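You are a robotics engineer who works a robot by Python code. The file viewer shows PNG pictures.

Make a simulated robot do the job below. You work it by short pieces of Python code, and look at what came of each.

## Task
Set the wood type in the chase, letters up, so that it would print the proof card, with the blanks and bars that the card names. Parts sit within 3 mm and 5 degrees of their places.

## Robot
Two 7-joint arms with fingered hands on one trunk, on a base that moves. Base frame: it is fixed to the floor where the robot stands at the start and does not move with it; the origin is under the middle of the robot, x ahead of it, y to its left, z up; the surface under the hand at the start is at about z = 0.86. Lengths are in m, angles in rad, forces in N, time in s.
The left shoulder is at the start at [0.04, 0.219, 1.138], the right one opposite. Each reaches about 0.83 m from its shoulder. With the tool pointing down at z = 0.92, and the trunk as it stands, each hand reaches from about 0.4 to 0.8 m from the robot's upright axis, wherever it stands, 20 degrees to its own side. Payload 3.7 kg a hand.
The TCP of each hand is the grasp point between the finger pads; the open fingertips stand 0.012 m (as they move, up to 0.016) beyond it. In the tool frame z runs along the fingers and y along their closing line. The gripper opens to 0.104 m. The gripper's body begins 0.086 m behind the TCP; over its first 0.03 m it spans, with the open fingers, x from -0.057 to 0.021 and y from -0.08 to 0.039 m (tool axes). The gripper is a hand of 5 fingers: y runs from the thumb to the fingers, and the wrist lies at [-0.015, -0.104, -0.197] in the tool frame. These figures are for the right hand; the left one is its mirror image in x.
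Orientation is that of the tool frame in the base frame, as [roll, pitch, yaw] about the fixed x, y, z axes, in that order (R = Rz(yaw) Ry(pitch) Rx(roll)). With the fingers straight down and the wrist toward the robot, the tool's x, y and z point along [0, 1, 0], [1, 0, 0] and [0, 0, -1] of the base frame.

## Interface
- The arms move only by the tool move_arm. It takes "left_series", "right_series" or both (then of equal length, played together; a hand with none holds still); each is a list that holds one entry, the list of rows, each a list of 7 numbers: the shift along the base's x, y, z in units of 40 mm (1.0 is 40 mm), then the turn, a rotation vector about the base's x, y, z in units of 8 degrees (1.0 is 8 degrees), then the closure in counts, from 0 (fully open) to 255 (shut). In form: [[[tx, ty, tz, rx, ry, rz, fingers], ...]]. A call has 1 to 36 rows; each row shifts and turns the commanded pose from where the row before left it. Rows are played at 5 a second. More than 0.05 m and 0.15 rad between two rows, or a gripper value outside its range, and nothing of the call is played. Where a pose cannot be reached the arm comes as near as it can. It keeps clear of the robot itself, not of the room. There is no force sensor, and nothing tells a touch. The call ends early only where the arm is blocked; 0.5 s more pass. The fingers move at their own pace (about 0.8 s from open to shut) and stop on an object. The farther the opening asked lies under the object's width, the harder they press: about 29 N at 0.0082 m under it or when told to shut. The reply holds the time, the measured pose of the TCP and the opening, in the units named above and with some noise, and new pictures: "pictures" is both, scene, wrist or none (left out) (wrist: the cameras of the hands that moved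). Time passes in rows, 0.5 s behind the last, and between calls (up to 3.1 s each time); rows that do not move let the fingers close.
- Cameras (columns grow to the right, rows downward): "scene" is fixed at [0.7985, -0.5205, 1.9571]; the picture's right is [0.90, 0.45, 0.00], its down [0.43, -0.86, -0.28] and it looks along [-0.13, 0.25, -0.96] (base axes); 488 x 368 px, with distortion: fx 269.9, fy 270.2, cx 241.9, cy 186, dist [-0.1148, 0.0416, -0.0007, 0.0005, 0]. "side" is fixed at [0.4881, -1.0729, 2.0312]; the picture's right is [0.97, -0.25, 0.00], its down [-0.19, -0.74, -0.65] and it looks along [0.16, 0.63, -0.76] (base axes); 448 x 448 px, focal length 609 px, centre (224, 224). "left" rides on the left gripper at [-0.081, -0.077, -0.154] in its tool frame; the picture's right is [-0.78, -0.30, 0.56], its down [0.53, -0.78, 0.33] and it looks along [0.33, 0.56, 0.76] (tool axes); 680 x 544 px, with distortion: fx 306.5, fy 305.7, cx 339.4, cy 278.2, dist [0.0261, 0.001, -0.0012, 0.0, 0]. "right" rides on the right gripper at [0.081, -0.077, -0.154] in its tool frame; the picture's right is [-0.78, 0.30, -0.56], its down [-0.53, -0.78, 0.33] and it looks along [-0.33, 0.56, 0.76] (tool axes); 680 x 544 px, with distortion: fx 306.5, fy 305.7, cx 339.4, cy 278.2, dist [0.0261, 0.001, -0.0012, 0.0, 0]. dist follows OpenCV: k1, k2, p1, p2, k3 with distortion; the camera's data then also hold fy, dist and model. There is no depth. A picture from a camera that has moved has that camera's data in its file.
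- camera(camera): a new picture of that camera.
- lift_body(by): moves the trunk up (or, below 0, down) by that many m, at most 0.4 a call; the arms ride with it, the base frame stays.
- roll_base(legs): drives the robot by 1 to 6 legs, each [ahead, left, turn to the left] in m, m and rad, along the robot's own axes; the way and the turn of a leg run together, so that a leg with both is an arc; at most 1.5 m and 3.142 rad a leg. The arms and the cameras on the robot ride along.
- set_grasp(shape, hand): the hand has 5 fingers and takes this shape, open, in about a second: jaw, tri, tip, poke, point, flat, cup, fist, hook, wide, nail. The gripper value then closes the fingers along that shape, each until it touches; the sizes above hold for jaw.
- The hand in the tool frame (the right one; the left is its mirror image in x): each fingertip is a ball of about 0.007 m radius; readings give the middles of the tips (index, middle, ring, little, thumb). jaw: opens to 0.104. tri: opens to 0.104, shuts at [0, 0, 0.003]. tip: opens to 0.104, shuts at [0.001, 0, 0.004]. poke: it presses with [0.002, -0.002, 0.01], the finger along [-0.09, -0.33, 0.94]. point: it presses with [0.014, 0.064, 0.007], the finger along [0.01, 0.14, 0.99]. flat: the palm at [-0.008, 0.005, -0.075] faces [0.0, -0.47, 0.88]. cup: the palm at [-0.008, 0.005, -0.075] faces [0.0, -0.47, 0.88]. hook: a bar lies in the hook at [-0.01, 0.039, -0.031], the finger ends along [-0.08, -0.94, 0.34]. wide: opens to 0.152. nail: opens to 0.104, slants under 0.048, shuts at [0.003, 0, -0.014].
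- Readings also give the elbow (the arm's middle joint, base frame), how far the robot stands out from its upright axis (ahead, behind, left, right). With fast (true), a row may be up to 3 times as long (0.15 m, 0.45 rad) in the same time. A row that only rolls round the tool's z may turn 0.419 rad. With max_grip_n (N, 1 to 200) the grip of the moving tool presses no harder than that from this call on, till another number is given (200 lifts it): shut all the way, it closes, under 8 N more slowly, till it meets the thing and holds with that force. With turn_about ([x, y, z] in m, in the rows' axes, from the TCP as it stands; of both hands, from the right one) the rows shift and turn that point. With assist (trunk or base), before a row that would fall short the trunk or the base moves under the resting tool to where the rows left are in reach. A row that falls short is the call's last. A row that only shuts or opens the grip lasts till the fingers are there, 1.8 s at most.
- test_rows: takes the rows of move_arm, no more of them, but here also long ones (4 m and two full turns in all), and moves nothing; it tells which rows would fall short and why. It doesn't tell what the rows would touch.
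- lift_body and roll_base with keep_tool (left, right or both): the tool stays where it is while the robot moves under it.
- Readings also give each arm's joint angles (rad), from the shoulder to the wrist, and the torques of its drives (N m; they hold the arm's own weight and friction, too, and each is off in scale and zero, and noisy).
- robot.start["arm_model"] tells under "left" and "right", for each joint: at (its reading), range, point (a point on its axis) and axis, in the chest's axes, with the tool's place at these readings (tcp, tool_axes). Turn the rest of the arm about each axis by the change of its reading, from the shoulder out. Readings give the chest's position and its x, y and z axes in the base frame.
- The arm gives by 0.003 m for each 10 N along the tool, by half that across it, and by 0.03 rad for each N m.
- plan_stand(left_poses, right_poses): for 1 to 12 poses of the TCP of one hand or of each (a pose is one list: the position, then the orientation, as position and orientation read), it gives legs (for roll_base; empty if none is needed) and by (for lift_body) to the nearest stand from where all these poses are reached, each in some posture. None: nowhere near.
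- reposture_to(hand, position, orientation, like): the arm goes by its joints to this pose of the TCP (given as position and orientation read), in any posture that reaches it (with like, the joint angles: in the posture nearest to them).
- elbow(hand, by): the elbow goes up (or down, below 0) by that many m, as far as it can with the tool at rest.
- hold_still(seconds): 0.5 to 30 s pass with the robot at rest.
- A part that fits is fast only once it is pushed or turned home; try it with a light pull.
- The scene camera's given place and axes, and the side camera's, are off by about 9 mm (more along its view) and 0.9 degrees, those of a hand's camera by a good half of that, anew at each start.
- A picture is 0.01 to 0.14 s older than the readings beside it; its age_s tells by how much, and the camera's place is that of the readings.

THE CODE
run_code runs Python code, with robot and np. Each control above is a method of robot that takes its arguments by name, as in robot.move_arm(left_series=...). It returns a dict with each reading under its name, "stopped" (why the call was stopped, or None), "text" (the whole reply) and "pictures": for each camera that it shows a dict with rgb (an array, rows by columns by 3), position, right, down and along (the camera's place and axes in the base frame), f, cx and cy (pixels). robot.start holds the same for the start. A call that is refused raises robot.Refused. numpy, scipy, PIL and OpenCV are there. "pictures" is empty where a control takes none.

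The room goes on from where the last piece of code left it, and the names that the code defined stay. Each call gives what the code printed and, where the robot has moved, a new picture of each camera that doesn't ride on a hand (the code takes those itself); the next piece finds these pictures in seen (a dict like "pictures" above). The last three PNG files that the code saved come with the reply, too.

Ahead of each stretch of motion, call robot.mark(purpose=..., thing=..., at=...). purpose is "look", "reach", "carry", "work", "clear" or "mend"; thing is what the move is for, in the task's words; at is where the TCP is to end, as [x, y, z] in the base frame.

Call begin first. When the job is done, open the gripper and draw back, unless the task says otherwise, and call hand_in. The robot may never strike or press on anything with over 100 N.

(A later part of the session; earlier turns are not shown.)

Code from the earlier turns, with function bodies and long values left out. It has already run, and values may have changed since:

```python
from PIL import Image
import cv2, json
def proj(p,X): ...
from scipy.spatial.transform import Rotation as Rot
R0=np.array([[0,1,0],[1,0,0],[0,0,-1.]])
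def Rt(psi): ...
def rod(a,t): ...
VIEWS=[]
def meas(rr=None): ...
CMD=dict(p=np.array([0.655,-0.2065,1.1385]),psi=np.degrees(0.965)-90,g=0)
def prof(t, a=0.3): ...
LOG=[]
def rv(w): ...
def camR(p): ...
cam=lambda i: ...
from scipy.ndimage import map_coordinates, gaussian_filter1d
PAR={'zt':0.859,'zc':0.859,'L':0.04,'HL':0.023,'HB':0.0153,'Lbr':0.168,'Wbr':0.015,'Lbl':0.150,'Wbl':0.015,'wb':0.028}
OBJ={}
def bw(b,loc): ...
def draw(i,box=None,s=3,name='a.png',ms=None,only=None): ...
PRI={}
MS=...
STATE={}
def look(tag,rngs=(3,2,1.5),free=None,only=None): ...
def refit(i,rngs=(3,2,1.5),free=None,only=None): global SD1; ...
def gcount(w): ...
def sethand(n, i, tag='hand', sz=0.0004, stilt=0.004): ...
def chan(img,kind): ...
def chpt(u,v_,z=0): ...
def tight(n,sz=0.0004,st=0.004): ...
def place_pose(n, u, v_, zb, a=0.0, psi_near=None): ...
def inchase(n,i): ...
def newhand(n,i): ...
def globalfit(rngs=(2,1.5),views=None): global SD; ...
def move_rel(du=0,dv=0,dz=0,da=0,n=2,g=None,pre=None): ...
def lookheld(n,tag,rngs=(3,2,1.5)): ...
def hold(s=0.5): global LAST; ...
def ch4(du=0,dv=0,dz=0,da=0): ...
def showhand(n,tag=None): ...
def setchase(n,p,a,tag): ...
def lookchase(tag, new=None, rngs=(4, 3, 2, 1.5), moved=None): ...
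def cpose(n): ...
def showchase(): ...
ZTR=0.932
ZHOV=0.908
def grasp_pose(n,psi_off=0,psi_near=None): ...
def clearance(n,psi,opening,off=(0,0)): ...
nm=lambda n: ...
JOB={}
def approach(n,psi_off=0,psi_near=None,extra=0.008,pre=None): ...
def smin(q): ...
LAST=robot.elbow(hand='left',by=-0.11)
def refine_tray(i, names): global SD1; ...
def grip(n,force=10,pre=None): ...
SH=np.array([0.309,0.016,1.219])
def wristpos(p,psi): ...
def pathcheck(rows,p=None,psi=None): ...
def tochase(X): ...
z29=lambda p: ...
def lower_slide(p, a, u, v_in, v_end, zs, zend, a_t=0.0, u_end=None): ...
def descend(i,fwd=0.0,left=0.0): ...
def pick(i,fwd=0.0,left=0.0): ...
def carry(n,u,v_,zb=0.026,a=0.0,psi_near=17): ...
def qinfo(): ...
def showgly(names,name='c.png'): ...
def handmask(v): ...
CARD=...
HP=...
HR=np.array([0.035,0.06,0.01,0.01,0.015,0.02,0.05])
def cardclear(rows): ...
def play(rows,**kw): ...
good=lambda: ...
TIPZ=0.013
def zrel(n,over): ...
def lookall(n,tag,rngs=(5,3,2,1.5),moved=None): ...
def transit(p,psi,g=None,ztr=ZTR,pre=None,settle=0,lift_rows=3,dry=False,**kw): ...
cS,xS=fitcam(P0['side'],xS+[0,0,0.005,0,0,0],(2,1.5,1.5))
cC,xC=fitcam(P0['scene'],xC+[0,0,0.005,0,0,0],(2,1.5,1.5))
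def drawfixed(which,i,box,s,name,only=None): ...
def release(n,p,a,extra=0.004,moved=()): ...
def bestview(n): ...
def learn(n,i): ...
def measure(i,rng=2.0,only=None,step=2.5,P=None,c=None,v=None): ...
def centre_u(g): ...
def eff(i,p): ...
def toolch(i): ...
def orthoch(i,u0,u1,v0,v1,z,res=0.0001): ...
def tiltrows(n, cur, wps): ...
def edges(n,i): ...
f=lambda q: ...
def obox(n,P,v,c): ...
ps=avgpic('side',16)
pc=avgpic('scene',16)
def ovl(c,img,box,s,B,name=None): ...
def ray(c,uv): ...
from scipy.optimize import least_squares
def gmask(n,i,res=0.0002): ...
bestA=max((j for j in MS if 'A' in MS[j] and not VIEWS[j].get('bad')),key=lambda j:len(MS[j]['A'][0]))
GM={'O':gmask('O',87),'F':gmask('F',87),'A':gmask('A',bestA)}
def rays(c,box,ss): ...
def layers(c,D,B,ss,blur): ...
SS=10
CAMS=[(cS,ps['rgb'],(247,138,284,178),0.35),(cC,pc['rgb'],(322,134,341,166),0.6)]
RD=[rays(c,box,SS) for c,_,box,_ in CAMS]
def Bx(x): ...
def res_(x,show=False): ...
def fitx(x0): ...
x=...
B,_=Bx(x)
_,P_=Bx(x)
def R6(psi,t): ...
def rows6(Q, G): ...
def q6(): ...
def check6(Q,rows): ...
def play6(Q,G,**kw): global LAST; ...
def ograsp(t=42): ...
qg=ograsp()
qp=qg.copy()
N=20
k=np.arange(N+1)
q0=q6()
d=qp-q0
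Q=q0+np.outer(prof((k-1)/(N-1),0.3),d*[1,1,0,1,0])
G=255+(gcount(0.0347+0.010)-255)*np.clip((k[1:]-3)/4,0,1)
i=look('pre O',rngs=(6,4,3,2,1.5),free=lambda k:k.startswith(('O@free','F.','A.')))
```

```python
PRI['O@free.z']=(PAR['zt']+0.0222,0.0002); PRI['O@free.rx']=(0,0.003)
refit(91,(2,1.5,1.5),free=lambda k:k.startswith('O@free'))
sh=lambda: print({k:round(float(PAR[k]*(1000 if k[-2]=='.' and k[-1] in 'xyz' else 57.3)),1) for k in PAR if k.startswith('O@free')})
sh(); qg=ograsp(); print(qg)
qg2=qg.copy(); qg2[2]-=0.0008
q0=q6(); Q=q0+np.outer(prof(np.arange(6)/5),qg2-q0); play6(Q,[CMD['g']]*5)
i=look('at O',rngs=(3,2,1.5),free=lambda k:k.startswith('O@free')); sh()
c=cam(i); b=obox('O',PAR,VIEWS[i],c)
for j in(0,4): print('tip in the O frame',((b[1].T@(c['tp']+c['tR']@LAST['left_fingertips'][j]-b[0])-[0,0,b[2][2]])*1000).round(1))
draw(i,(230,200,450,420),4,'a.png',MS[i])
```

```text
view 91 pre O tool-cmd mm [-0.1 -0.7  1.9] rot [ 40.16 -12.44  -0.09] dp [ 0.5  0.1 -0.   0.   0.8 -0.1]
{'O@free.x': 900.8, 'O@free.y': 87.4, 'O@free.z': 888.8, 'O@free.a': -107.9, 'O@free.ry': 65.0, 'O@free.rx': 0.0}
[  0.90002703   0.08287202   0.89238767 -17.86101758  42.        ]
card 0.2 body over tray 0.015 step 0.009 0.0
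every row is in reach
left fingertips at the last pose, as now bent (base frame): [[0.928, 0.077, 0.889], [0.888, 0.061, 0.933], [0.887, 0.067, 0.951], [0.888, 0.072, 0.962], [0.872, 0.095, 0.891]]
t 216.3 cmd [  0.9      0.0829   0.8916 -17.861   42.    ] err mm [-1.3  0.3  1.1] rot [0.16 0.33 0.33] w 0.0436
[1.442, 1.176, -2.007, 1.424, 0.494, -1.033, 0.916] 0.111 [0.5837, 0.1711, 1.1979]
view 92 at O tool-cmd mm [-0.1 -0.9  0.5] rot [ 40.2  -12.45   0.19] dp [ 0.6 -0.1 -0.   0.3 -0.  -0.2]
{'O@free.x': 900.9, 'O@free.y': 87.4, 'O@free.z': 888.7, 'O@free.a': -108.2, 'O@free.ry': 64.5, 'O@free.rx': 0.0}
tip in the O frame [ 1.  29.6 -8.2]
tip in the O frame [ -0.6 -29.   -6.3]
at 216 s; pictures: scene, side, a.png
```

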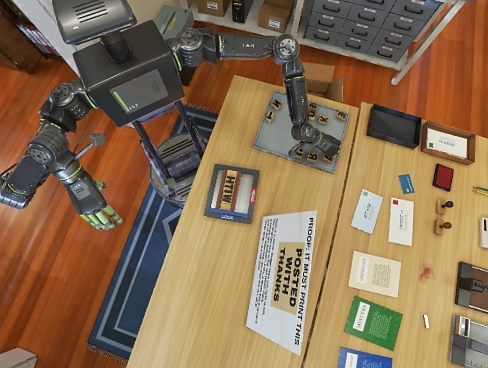

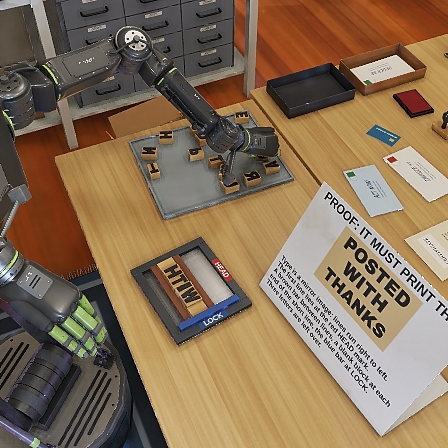

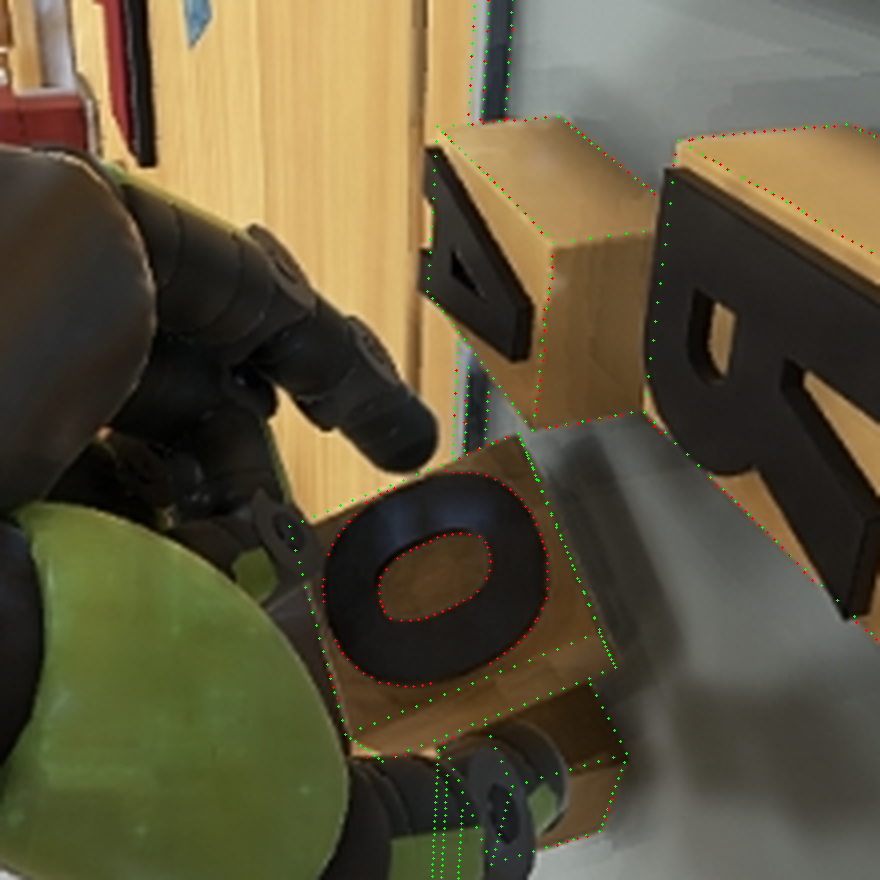

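```python
JOB.update(n='O',w=PAR['wO'])
def sethand6(n,i,state,tag):
    c=cam(i); b=obox(n,PAR,{'state':{n:state}},c); Rh=c['tR']@R0.T
    top=Rh.T@(bw(b,np.array([0,0,1.]))-c['tp']); Rl=Rh.T@b[1]; k=n+'@'+tag
    ax=np.cross([0,0,1.],Rl[:,2]); w=ax/max(1e-9,np.linalg.norm(ax))*np.arccos(np.clip(Rl[2,2],-1,1)); Rr=rv(w).T@Rl; a=np.arctan2(Rr[1,0],Rr[0,0])
    for s_,x_ in zip(('.x','.y','.z','.a','.rx','.ry'),(*top,a,w[0],w[1])): PAR[k+s_]=x_
    PRI[k+'.z']=(top[2],0.0005); PRI[k+'.rx']=(w[0],0.015); PRI[k+'.ry']=(w[1],0.015); STATE[n]=tag
play6(np.array([q6(),q6()]),[255.],max_grip_n=10); print(LAST['left_fingertips'][0],LAST['left_fingertips'][4])
STATE['O']=None; i=look('grip O'); sethand6('O',i,'free','hand%d'%i); VIEWS[i]['state']=dict(STATE); showhand('O')
refit(i,(4,3,2,1.5),free=lambda k:k.startswith('O@hand')); showhand('O')
draw(i,(230,200,450,420),4,'a.png',MS[i])
```

```text
card 0.217 body over tray 0.015 step 0.0 0.0
every row is in reach
left fingertips at the last pose, as now bent (base frame): [[0.928, 0.077, 0.889], [0.888, 0.061, 0.933], [0.887, 0.067, 0.951], [0.888, 0.072, 0.962], [0.872, 0.095, 0.891]]
t 217.8 cmd [  0.9      0.0829   0.8916 -17.861   42.    ] err mm [-1.5  0.   1.2] rot [0.14 0.25 0.19] w 0.0286
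[1.442, 1.176, -2.007, 1.426, 0.494, -1.035, 0.916] 0.111 [0.5839, 0.1749, 1.2009]
[-0.0005, 0.0207, 0.0041] [-0.0005, -0.0228, 0.0036]
view 93 grip O tool-cmd mm [-0.3 -1.2  0.5] rot [ 40.15 -12.5    0.11] dp [ 0.4 -0.1 -0.1  0.   0.6 -0.1]
O@hand93 xyz mm -0.7 -1.7 2.7 a,rx,ry deg -90.07 22.43 -0.69
view 93 grip O tool-cmd mm [-0.3 -1.2  0.5] rot [ 40.15 -12.5    0.11] dp [ 0.4 -0.1 -0.1  0.1  0.6 -0.1]
O@hand93 xyz mm 0.1 -0.9 2.5 a,rx,ry deg -88.05 22.10 -0.56
at 218 s; pictures: scene, side, a.png
```

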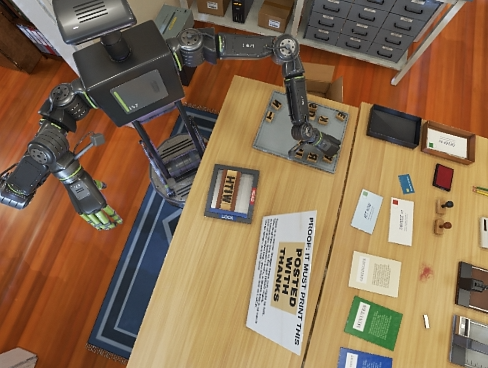

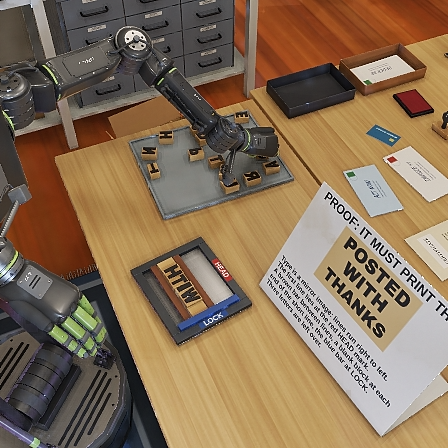

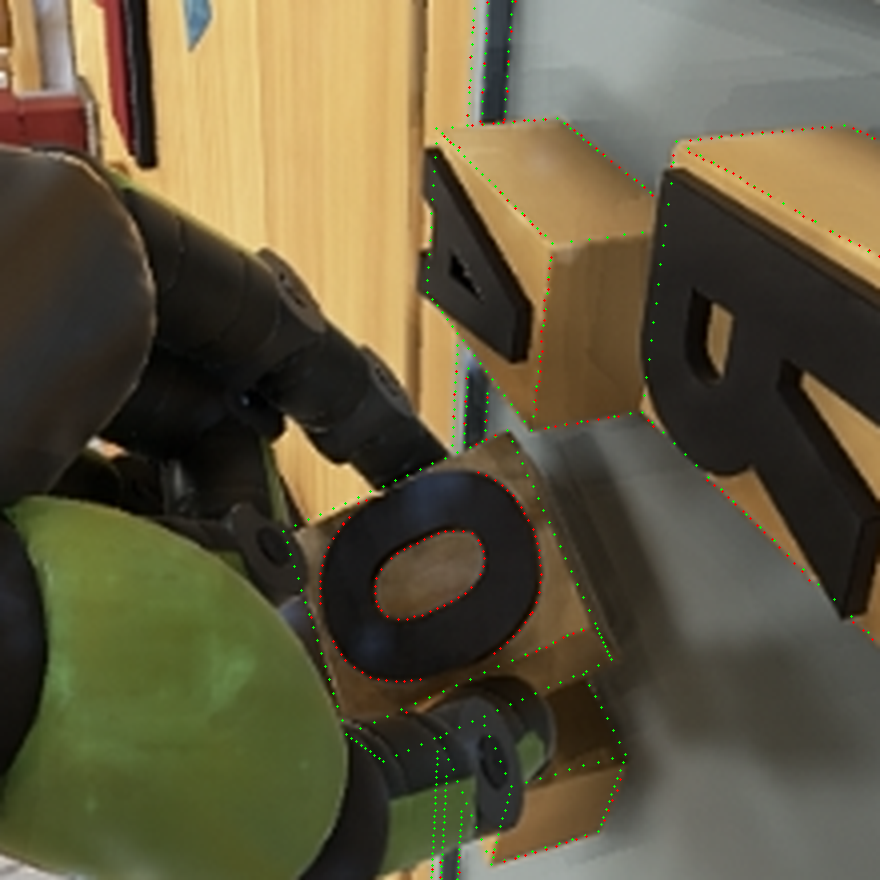

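```python
def place6(n,u,v_,zb,a,guess):
    k=n+'@'+STATE[n]; Rl=rv(np.array([PAR[k+'.rx'],PAR[k+'.ry'],0]))@rod(np.array([0,0,1.]),PAR[k+'.a']); Rw=rod(np.array([0,0,1.]),PAR['ch.a']+np.radians(a))
    s=least_squares(lambda y:Rot.from_matrix(R6(*y)@R0.T@Rl@Rw.T).as_rotvec(),guess).x
    off=np.array([PAR[k+'.x'],PAR[k+'.y'],PAR[k+'.z']])-Rl@[0,0,PAR[OBJ[n]['H']]]
    return np.r_[chpt(u,v_,zb)-R6(*s)@R0.T@off,s]
qe=place6('O',0.0535,-0.0300,0.022,180,[-72,-22]); qf=place6('O',0.0550,-0.0300,0.0,180,[-72,-22]); print(qe)
N=23; k=np.arange(N+1); q0=q6(); d=qe-q0
Q=q0+np.outer(prof((k-3)/(N-4),0.3),d*[1,1,0,1,0]); Q[:,4]+=d[4]*prof((k-3)/(N-7),0.3); Q[:,2]+=0.053*prof(k/5)+(d[2]-0.053)*prof((k-(N-5))/5); Q[:,1]+=-0.002*np.sin(np.pi*np.clip(k/6,0,1))
robot.mark(purpose='carry',thing='letter O',at=list(map(float,qf[:3])))
play6(Q,[255.]*N)
assert LAST['left_gripper_width']>0.02
i,p,a=lookheld('O','hover O',(4,3,2,1.5))
draw(i,(170,130,510,430),3,'a.png',MS[i])
```

```text
[  0.67460575  -0.30302494   0.90378219 -74.31301774 -22.09762471]
card 0.049 body over tray 0.015 step 0.034 7.1
every row is in reach
left fingertips at the last pose, as now bent (base frame): [[0.679, -0.324, 0.9], [0.701, -0.292, 0.951], [0.717, -0.284, 0.952], [0.729, -0.279, 0.953], [0.667, -0.281, 0.901]]
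t 223.1 cmd [  0.6746  -0.303    0.9038 -74.313  -22.0976] err mm [-0.5 -1.9  0.7] rot [0.25 0.21 0.12] w 0.0294
[1.395, 0.841, -1.768, 1.442, 2.08, -0.654, -0.3] 0.075 [0.6207, 0.0727, 1.1744]
view 94 hover O tool-cmd mm [-0.3 -1.9  0.5] rot [-5.88 21.49  0.15] dp [ 0.6  0.4  0.1 -1.4  0.2 -0.1]
O@hand94 xyz mm 0.4 -0.8 2.2 a,rx,ry deg -86.87 21.91 0.03
O in chase u,v,z mm [ 52.6 -31.8  22.2] yaw -178.81 tilt u,v [ 0.4 -0.2]
at 223 s; pictures: scene, side, a.png
```

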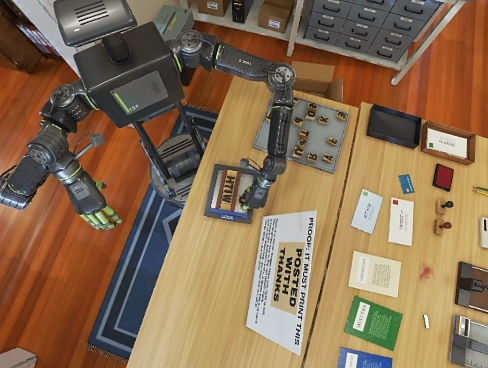

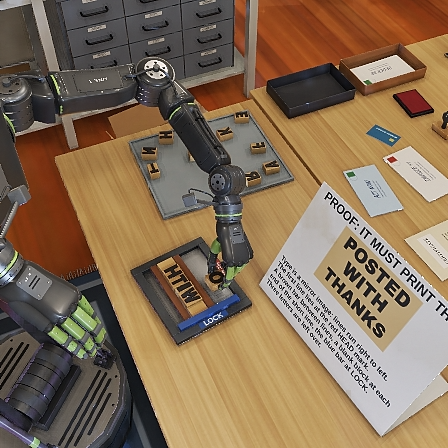

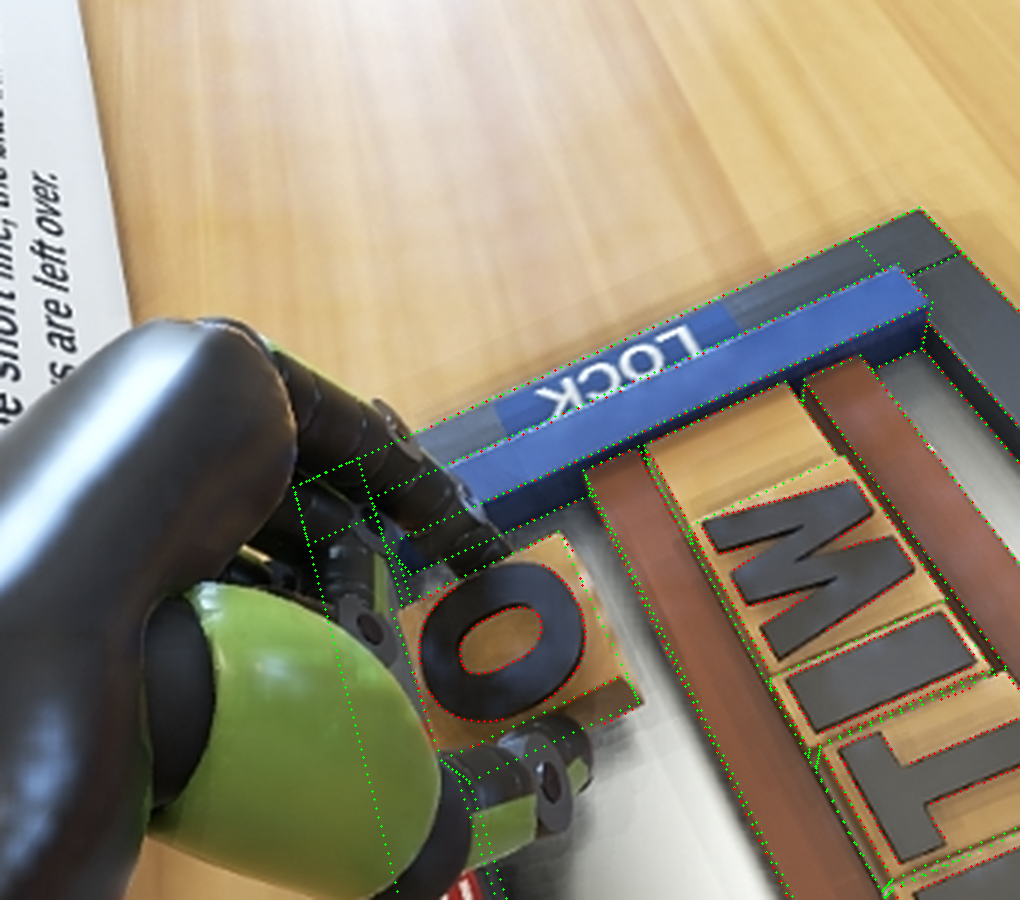

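```python
pe=eff(i,p); print(pe*1000)
d=np.r_[ch4(0.0545-pe[0],-0.0300-pe[1],0.0006-pe[2],-1.0),0]; k=np.arange(6)
Q=q6()+np.outer(prof(k/3),d*[1,1,0,1,0])+np.outer(prof(k/5),d*[0,0,1,0,0]); play6(Q,[255.]*5)
i,p,a=lookheld('O','down O')
draw(i,(230,200,450,420),4,'a.png',MS[i])
```

```text
[ 52.88547001 -30.51401757  22.06713281]
card 0.038 body over tray 0.006 step 0.006 0.5
every row is in reach
left fingertips at the last pose, as now bent (base frame): [[0.68, -0.323, 0.879], [0.705, -0.291, 0.934], [0.721, -0.286, 0.934], [0.734, -0.282, 0.934], [0.669, -0.28, 0.88]]
t 225.0 cmd [  0.676   -0.302    0.8823 -75.313  -22.0976] err mm [1.  0.7 0.5] rot [0.19 0.25 0.17] w 0.0285
[1.332, 0.822, -1.737, 1.386, 2.105, -0.661, -0.382] 0.076 [0.6155, 0.0709, 1.1637]
view 95 down O tool-cmd mm [ 0.6 -0.1  1. ] rot [-5.52 21.67  0.13] dp [-0.6  0.6  0.1 -1.8  0.3 -0.4]
O@hand95 xyz mm 0.2 -1.3 2.6 a,rx,ry deg -87.87 22.26 -0.29
O in chase u,v,z mm [ 55.3 -29.7   1.8] yaw 179.23 tilt u,v [0.1 0.1]
at 225 s; pictures: scene, side, a.png
```

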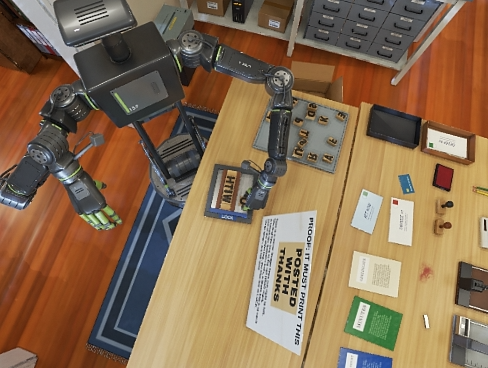

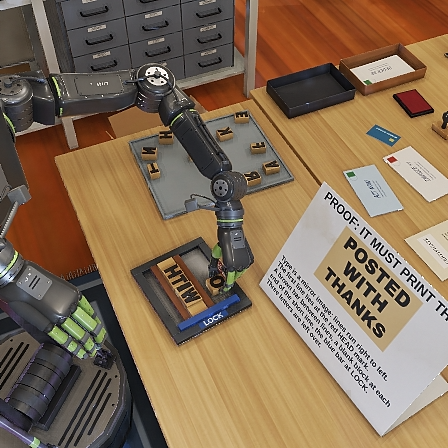

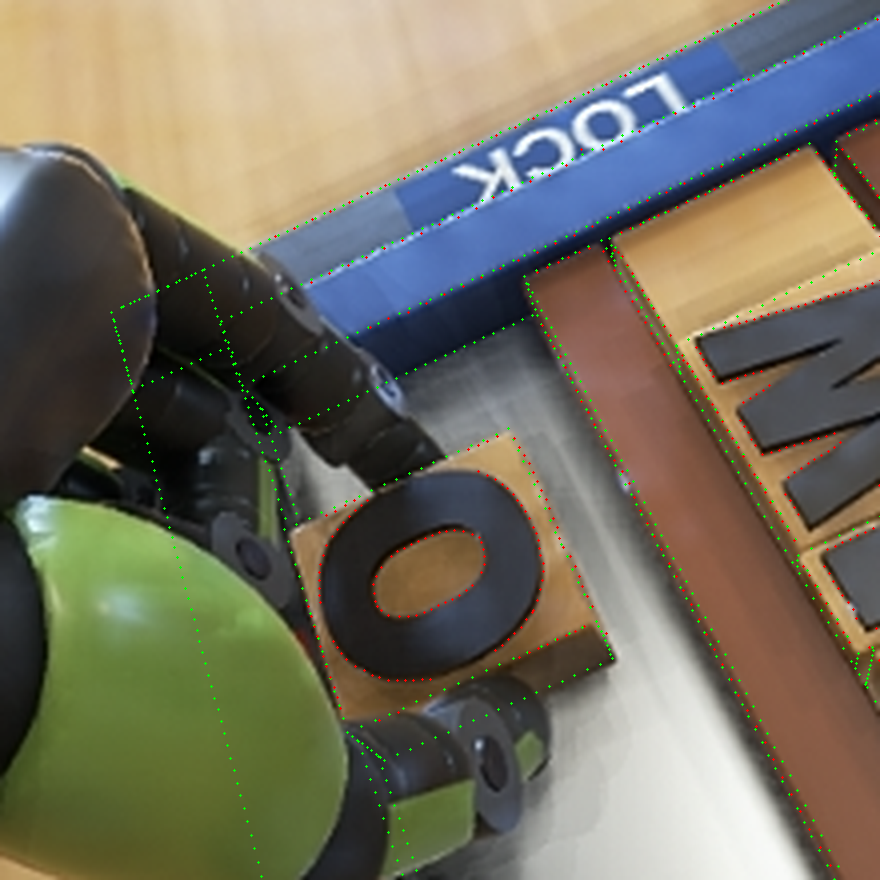

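```python
q1=q6(); q1[2]-=0.0012
play6(np.array([q6(),q1]),[255.])
robot.mark(purpose='clear',thing='letter O',at=list(map(float,CMD['p'])))
play6(np.array([q6(),q6()]),[gcount(PAR['wO']+0.007)])
setchase('O',p,a,'c0'); i=lookchase('rel O',moved=['O']); showchase()
draw(i,(230,200,450,420),4,'a.png',MS[i])
DEPTH=0.0012
p,psi=grasp_pose('P',0,-178); qe=np.r_[p[:2],ZHOV,psi,0]; JOB.update(n='P',psi_off=0,psi=psi,w=PAR['L'])
N=22; k=np.arange(N+1); q0=q6(); d=qe-q0
Q=q0+np.outer(prof((k-2)/(N-3),0.3),d*[1,1,0,1,0]); Q[:,4]+=d[4]*prof((k-3)/9,0.3); up=ZTR-q0[2]; Q[:,2]+=up*prof(k/4)+(d[2]-up)*prof((k-(N-4))/4)
G=CMD['g']+(gcount(0.048)-CMD['g'])*np.clip((k[1:]-3)/3,0,1)
print(check6(Q,rows6(Q,G)),[round(float(np.linalg.norm(q[:3]+R6(*q[3:])@[0.015,-0.104,-0.197]-SH)),2) for q in Q])
```

```text
card 0.037 body over tray 0.005 step 0.001 0.0
every row is in reach
left fingertips at the last pose, as now bent (base frame): [[0.68, -0.323, 0.878], [0.705, -0.291, 0.933], [0.721, -0.286, 0.933], [0.734, -0.282, 0.933], [0.669, -0.28, 0.879]]
t 225.5 cmd [  0.676   -0.302    0.8811 -75.313  -22.0976] err mm [ 0.   0.3 -0.3] rot [0.19 0.25 0.17] w 0.0288
[1.328, 0.822, -1.735, 1.386, 2.103, -0.66, -0.382] 0.076 [0.6178, 0.0683, 1.1625]
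card 0.037 body over tray 0.005 step 0.0 0.0
every row is in reach
left fingertips at the last pose, as now bent (base frame): [[0.68, -0.323, 0.878], [0.705, -0.291, 0.933], [0.721, -0.286, 0.933], [0.734, -0.282, 0.933], [0.67, -0.279, 0.878]]
t 226.8 cmd [  0.676   -0.302    0.8811 -75.313  -22.0976] err mm [ 0.   0.2 -0.7] rot [0.19 0.25 0.17] w 0.041
[1.328, 0.822, -1.737, 1.386, 2.103, -0.66, -0.382] 0.076 [0.6178, 0.0683, 1.1625]
view 96 rel O tool-cmd mm [0.1 0.1 0.4] rot [-5.52 21.72  0.15] dp [ 0.5  0.4  0.5 -1.8  0.4 -0.4]
  blue u -1.0 v -85.7 a -90.0  sd 0.00 0.00 0.0
  b2   u -15.8 v 79.6 a 0.0  sd 0.00 0.00 0.0
  b1   u -16.3 v -63.5 a 0.7  sd 0.00 0.00 0.0
  H1   u -16.1 v 50.2 a 1.1  sd 0.00 0.00 0.0
  W    u -15.7 v -29.1 a 0.5  sd 0.00 0.00 0.0
  br1  u 12.9 v 7.2 a 0.0  sd 0.00 0.00 0.0
  br2  u -47.0 v 9.2 a -0.7  sd 0.00 0.00 0.0
  I    u -15.0 v -1.2 a 0.3  sd 0.00 0.00 0.0
  T2   u -16.9 v 20.3 a -0.6  sd 0.00 0.00 0.0
  O    u 55.1 v -28.9 a 176.2  sd 0.13 0.10 0.7
card 0.037 body over tray 0.005 step 0.033 8.5
every row is in reach
left fingertips at the last pose, as now bent (base frame): [[0.695, 0.132, 0.904], [0.727, 0.125, 0.956], [0.729, 0.109, 0.965], [0.732, 0.098, 0.971], [0.752, 0.135, 0.906]]
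True [0.5, 0.49, 0.49, 0.48, 0.48, 0.48, 0.47, 0.47, 0.47, 0.46, 0.46, 0.47, 0.48, 0.49, 0.5, 0.51, 0.52, 0.53, 0.53, 0.54, 0.54, 0.54, 0.54]
at 227 s; pictures: scene, side, a.png
```

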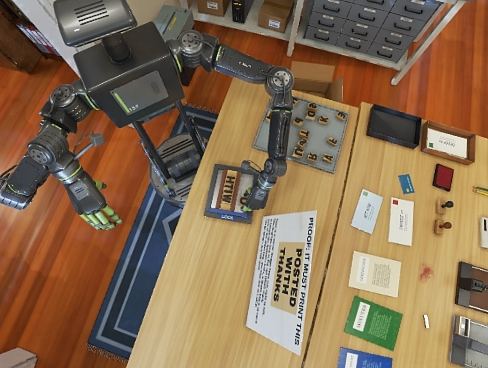

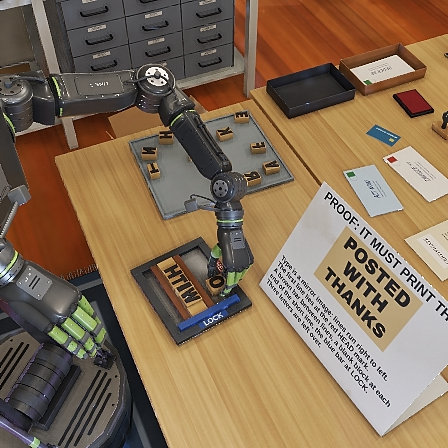

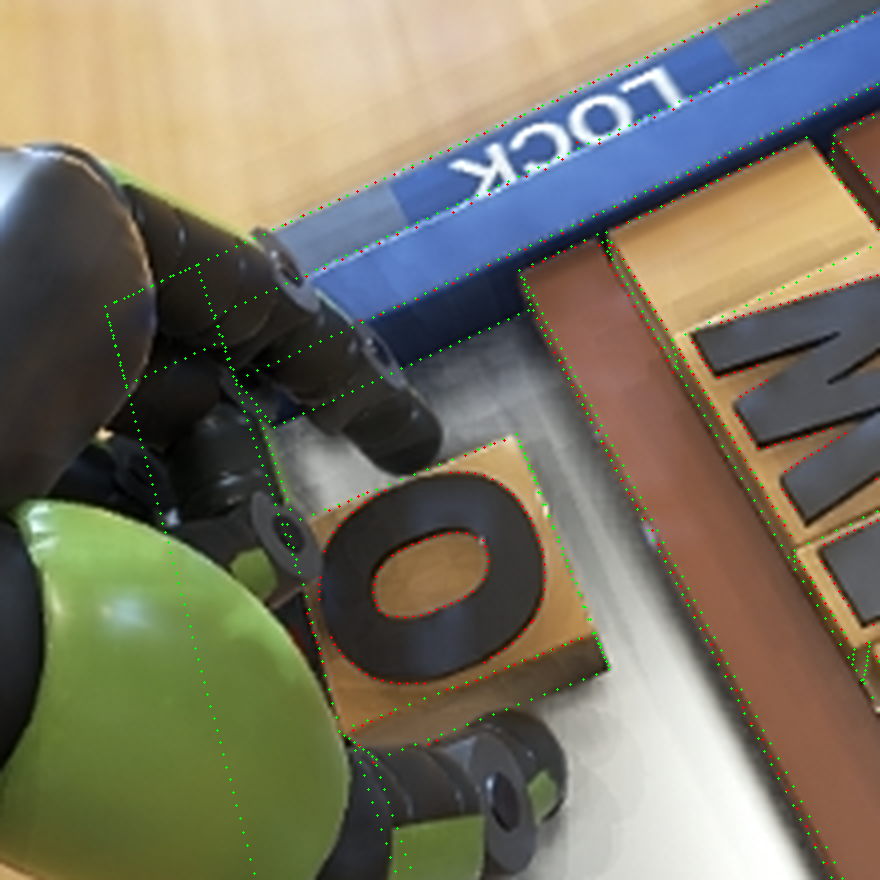

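```python
robot.mark(purpose='reach',thing=nm('P'),at=list(map(float,p)))
play6(Q,G); CMD['tilt']=0.0
i=look('hover P')
draw(i,(170,130,510,430),3,'a.png',MS[i])
```

```text
card 0.037 body over tray 0.005 step 0.033 8.5
every row is in reach
left fingertips at the last pose, as now bent (base frame): [[0.695, 0.132, 0.904], [0.727, 0.125, 0.956], [0.729, 0.109, 0.965], [0.732, 0.098, 0.971], [0.752, 0.135, 0.906]]
t 232.3 cmd [ 7.230000e-01  1.334000e-01  9.080000e-01 -1.777745e+02  0.000000e+00] err mm [-1.3  1.2 -1. ] rot [ 0.24 -0.25 -0.06] w 0.0463
[1.344, 1.314, -1.702, 1.115, 1.93, -1.819, -2.724] 0.092 [0.5596, 0.2095, 1.1962]
view 97 hover P tool-cmd mm [-2.   1.  -0.9] rot [ 0.26 -0.27 -0.15] dp [-0.5 -0.1 -0.  -1.1  0.3 -0.9]
at 232 s; pictures: scene, side, a.png
```

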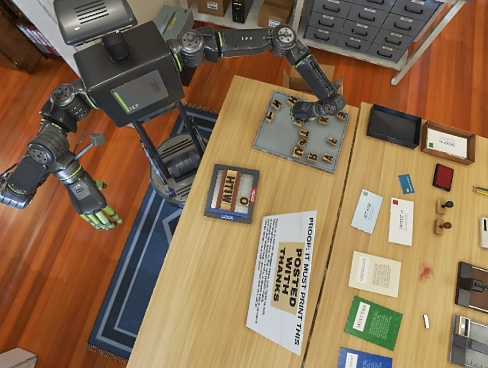

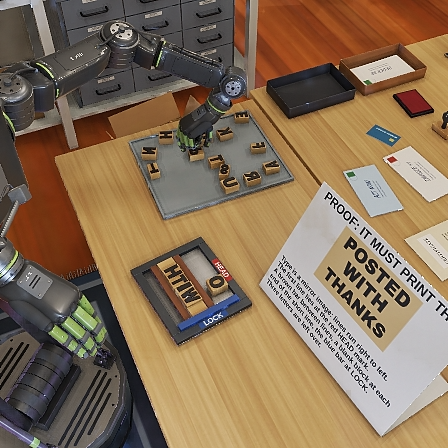

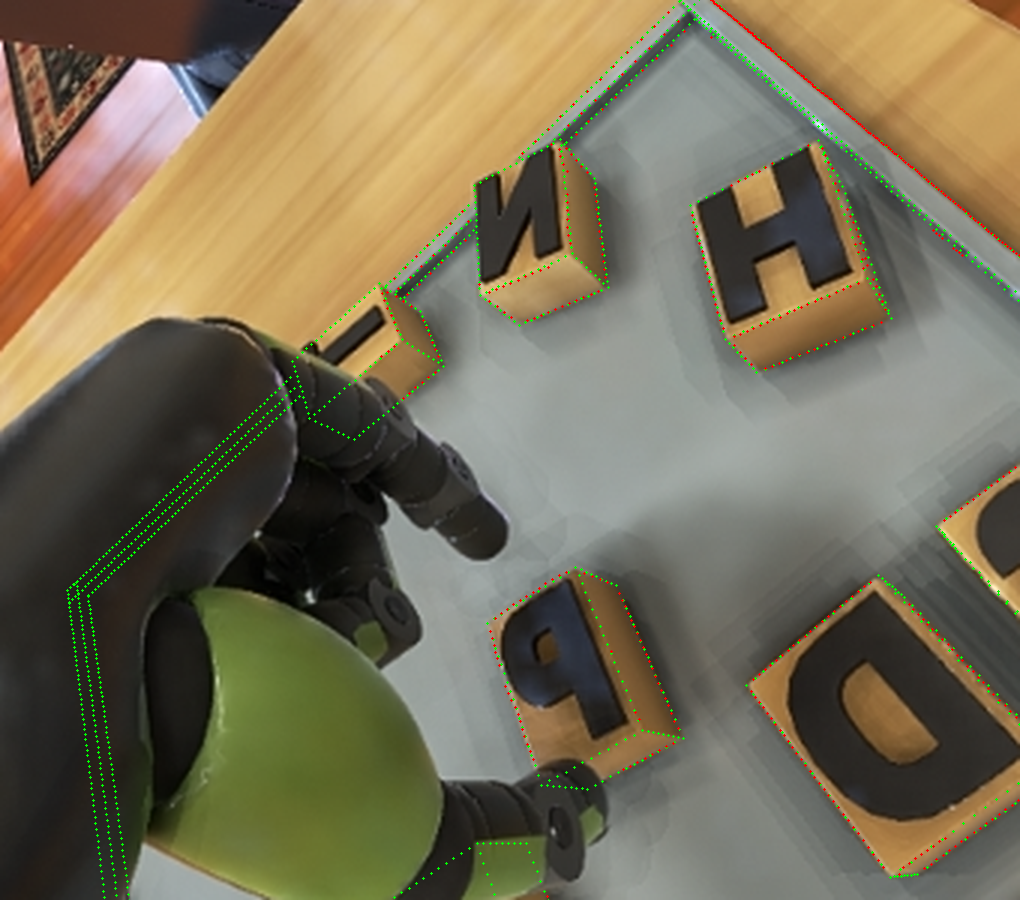

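```python
def pick(i,fwd=0.0,left=0.0):
    n=JOB['n']; refine_tray(i,[n]); i,e=descend(i,fwd,left)
    assert np.abs(e[:2]).max()<0.003 and abs(e[2])<0.004
    pre=np.array([0,0,-e[2],0]) if (e[2]>0.0008 or e[2]<-0.0016) else None
    i=grip(n,pre=pre); w=LAST['left_gripper_width']; assert JOB['w']-0.0085<w<JOB['w']+0.002,w
    dep=min(LAST['left_fingertips'][0][2],LAST['left_fingertips'][4][2])+PAR[n+'@'+STATE[n]+'.z']; print('tip centres under the top, mm',round(dep*1000,1))
    assert dep>0.0004
    return i
i=pick(i)
i,p,a=carry('P',0.0535,-0.0625,zb=0.026)
print(eff(i,p)*1000, zrel('P',0.0112))
draw(i,(200,150,540,450),3,'a.png',MS[i])
```

```text
view 97 hover P tool-cmd mm [-2.   1.  -0.9] rot [ 0.26 -0.27 -0.15] dp [-0.5 -0.2 -0.  -1.1  0.3 -0.9]
t 233.4 cmd [0.7244 0.1327 0.8881] -177.7 err mm [-0.7  0.1  0.7] rot [ 0.24 -0.25 -0.1 ] w 0.0463
view 98 at P tool-cmd mm [-1.1 -0.3  1. ] rot [ 0.3  -0.3  -0.22] dp [ 0.7 -0.1  0.1  0.2 -0.1 -1. ]
off target mm (fwd,left,up) [-0.3  1.   1.4]
t 235.1 cmd [0.7244 0.1327 0.8867] -177.7 err mm [-0.4 -0.9  0.4] rot [ 0.24 -0.25 -0.1 ] w 0.0352
[-0.0012, 0.0229, 0.0044] [0.0004, -0.0259, 0.0027]
view 99 grip P tool-cmd mm [-0.4 -0.6  0.5] rot [ 0.28 -0.3  -0.2 ] dp [ 0.2 -0.  -0.3  0.2  0.  -1.2]
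P@hand99 xyz mm 0.4 -1.3 -0.7 a,rx,ry deg 0.20 0.27 -0.31
view 99 grip P tool-cmd mm [-0.4 -0.6  0.5] rot [ 0.28 -0.3  -0.2 ] dp [ 0.2 -0.  -0.3  0.2  0.  -1.2]
P@hand99 xyz mm -1.2 -1.3 -0.8 a,rx,ry deg -0.10 0.28 -0.29
tip centres under the top, mm 1.9
rows 32 bulge 0.0 wrist dist 0.356 0.546
t 242.5 cmd [ 0.6853 -0.3327  0.9112] 17.8 err mm [-0.9 -1.4 -0.2] rot [-0.28  0.13  0.06] w 0.0336
[1.314, 0.412, -1.58, 1.531, 0.766, -1.747, 2.035] 0.133 [0.6096, -0.061, 1.1427]
view 100 hover P tool-cmd mm [-0.9 -1.2 -0.2] rot [-0.27  0.11  0.  ] dp [-0.  -0.1 -0.5 -0.6  0.2 -0.5]
P@hand100 xyz mm -1.6 -0.9 -0.8 a,rx,ry deg 0.06 0.29 -0.29
P in chase u,v,z mm [ 51.8 -62.9  25.8] yaw 0.09 tilt u,v [-0.1 -0.1]
[ 52.25086294 -62.12494973  26.17734226] 0.004610504249663075
at 243 s; pictures: scene, side, a.png
```

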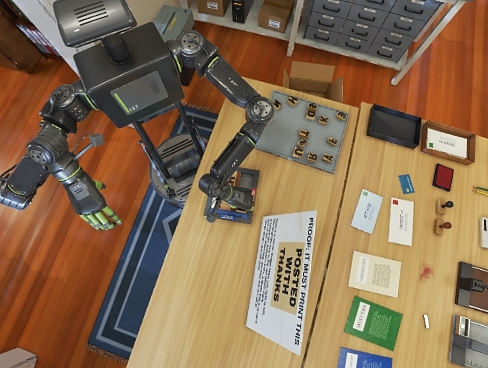

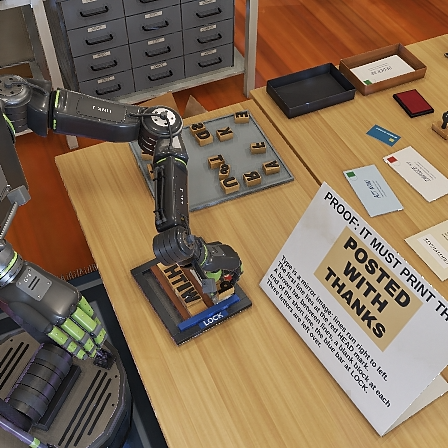

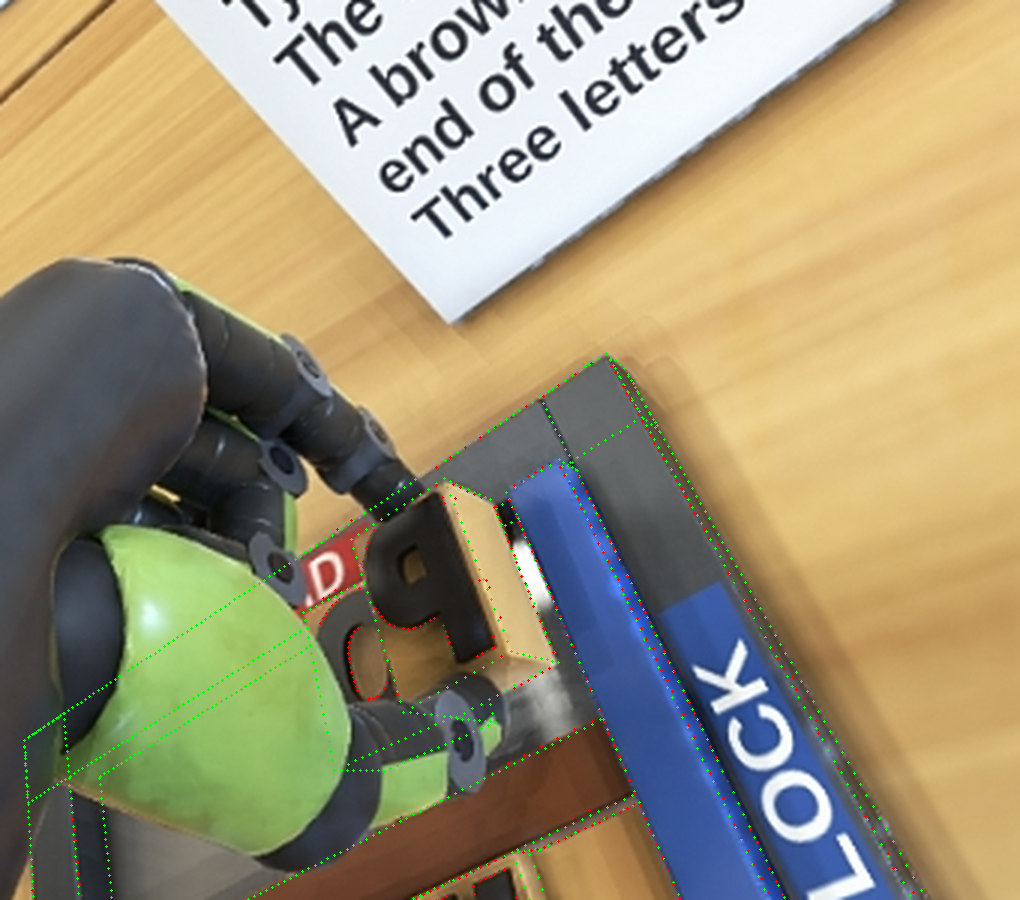

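```python
pe=eff(i,p); pe[1]=(pe[1]+p[1])/2
lower_slide(pe,a,0.0543,-0.0626,-0.0632,0.0050,0.0050)
i,p,a=lookall('P','down P',rngs=(3,2,1.5),moved=['O','blue'])
print(toolch(i)[2]-TIPZ)
draw(i,(260,250,440,410),5,'a.png',MS[i])
```

```text
t 243.9 cmd [ 0.6875 -0.3327  0.89  ] 17.7 err mm [-0.8 -1.6 -0.2] rot [-0.28  0.13  0.15] w 0.0336
view 101 down P tool-cmd mm [-0.3 -1.2 -0.3] rot [-0.27  0.13  0.09] dp [ 0.4  0.2  0.4  0.8 -0.2 -0.2]
P@hand101 xyz mm -1.7 -1.2 -0.6 a,rx,ry deg -0.52 0.31 -0.29
  blue u -0.6 v -86.0 a -89.9  sd 0.30 0.09 0.1
  b2   u -15.8 v 79.6 a 0.0  sd 0.00 0.00 0.0
  b1   u -16.3 v -63.5 a 0.7  sd 0.00 0.00 0.0
  H1   u -16.1 v 50.2 a 1.1  sd 0.00 0.00 0.0
  W    u -15.7 v -29.1 a 0.5  sd 0.00 0.00 0.0
  br1  u 12.9 v 7.2 a 0.0  sd 0.00 0.00 0.0
  br2  u -47.0 v 9.2 a -0.7  sd 0.00 0.00 0.0
  I    u -15.0 v -1.2 a 0.3  sd 0.00 0.00 0.0
  T2   u -16.9 v 20.3 a -0.6  sd 0.00 0.00 0.0
  O    u 55.1 v -29.0 a 176.5  sd 0.35 0.19 1.9
P in chase u,v,z mm [ 54.3 -64.2   4.7] yaw -0.49 tilt u,v [-0.1 -0.1]
0.012121467642412299
at 244 s; pictures: scene, side, a.png
```

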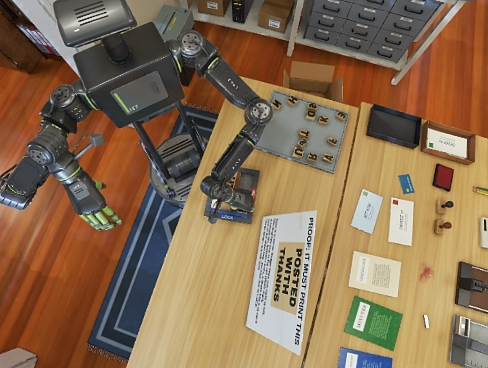

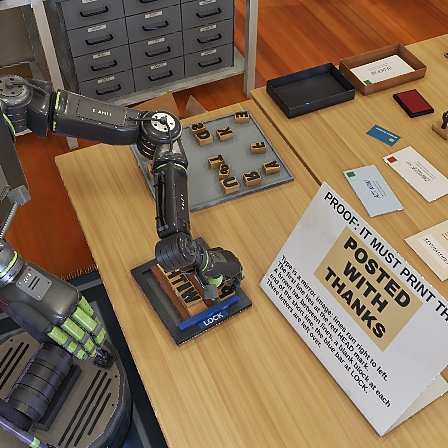

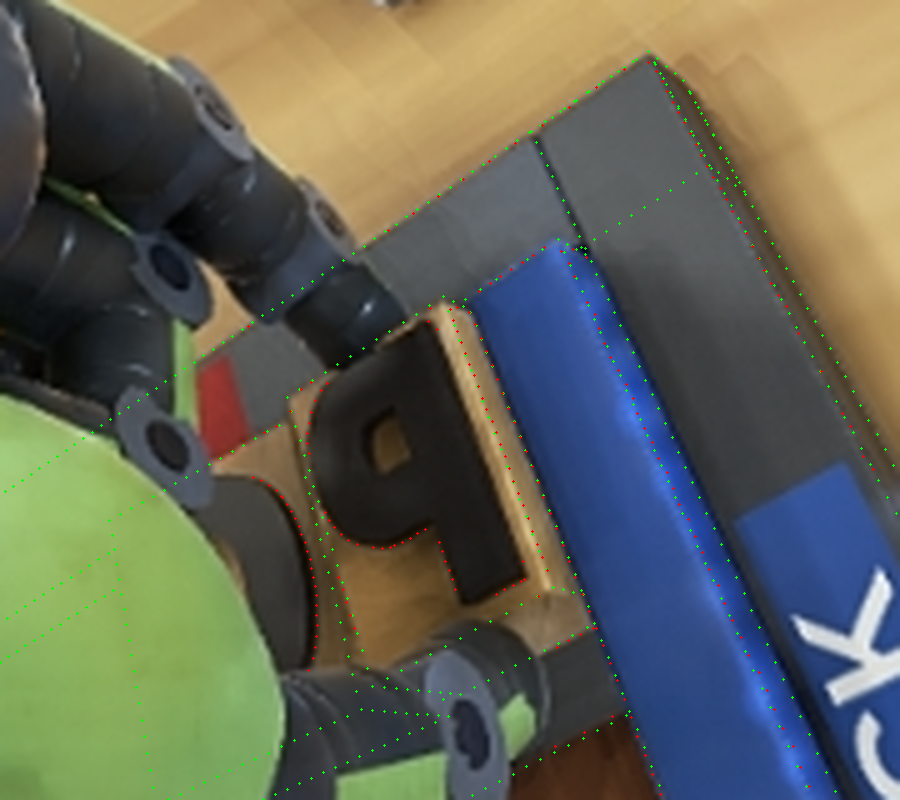

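```python
i=release('P',p,a,moved=['blue'])
draw(i,(260,250,440,410),5,'b.png',MS[i])
u,v_,a_=cpose('P'); assert abs(v_+0.064)<0.002 and abs(a_)<4
i=approach('S1'); qinfo()
draw(i,(170,130,510,430),3,'a.png',MS[i])
```

```text
t 245.2 cmd [ 0.6875 -0.3327  0.89  ] 17.7 err mm [-0.7 -1.5  0.1] rot [-0.28  0.13  0.15] w 0.0429
view 102 rel P tool-cmd mm [-0.2 -1.2 -0. ] rot [-0.29  0.12  0.09] dp [ 0.4  0.2  0.3  0.6 -0.2 -0.2]
  blue u -0.6 v -86.0 a -89.8  sd 0.29 0.09 0.1
  b2   u -15.8 v 79.6 a 0.0  sd 0.00 0.00 0.0
  b1   u -16.3 v -63.5 a 0.7  sd 0.00 0.00 0.0
  H1   u -16.1 v 50.2 a 1.1  sd 0.00 0.00 0.0
  W    u -15.7 v -29.1 a 0.5  sd 0.00 0.00 0.0
  br1  u 12.9 v 7.2 a 0.0  sd 0.00 0.00 0.0
  br2  u -47.0 v 9.2 a -0.7  sd 0.00 0.00 0.0
  I    u -15.0 v -1.2 a 0.3  sd 0.00 0.00 0.0
  T2   u -16.9 v 20.3 a -0.6  sd 0.00 0.00 0.0
  O    u 55.1 v -29.0 a 176.5  sd 0.00 0.00 0.0
  P    u 54.1 v -63.0 a -0.4  sd 0.14 0.12 0.5
finger clearance (index, thumb): ['D 19.1', 'D 21.9']
rows 21 bulge 0.0 wrist dist 0.325 0.475
t 250.6 cmd [0.7509 0.2331 0.908 ] 10.1 err mm [-2.1 -2.  -0.8] rot [-0.08  0.14  0.04] w 0.046
view 103 hover S1 tool-cmd mm [-2.2 -1.5 -1.2] rot [-0.16  0.22  0.04] dp [-0.2 -0.  -0.5 -0.8  0.7 -0.8]
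[1.19, 1.934, -1.752, 1.787, 0.908, -0.579, 1.119] 0.062 [0.4075, 0.3151, 1.2513]
at 251 s; pictures: scene, side, b.png, a.png
```

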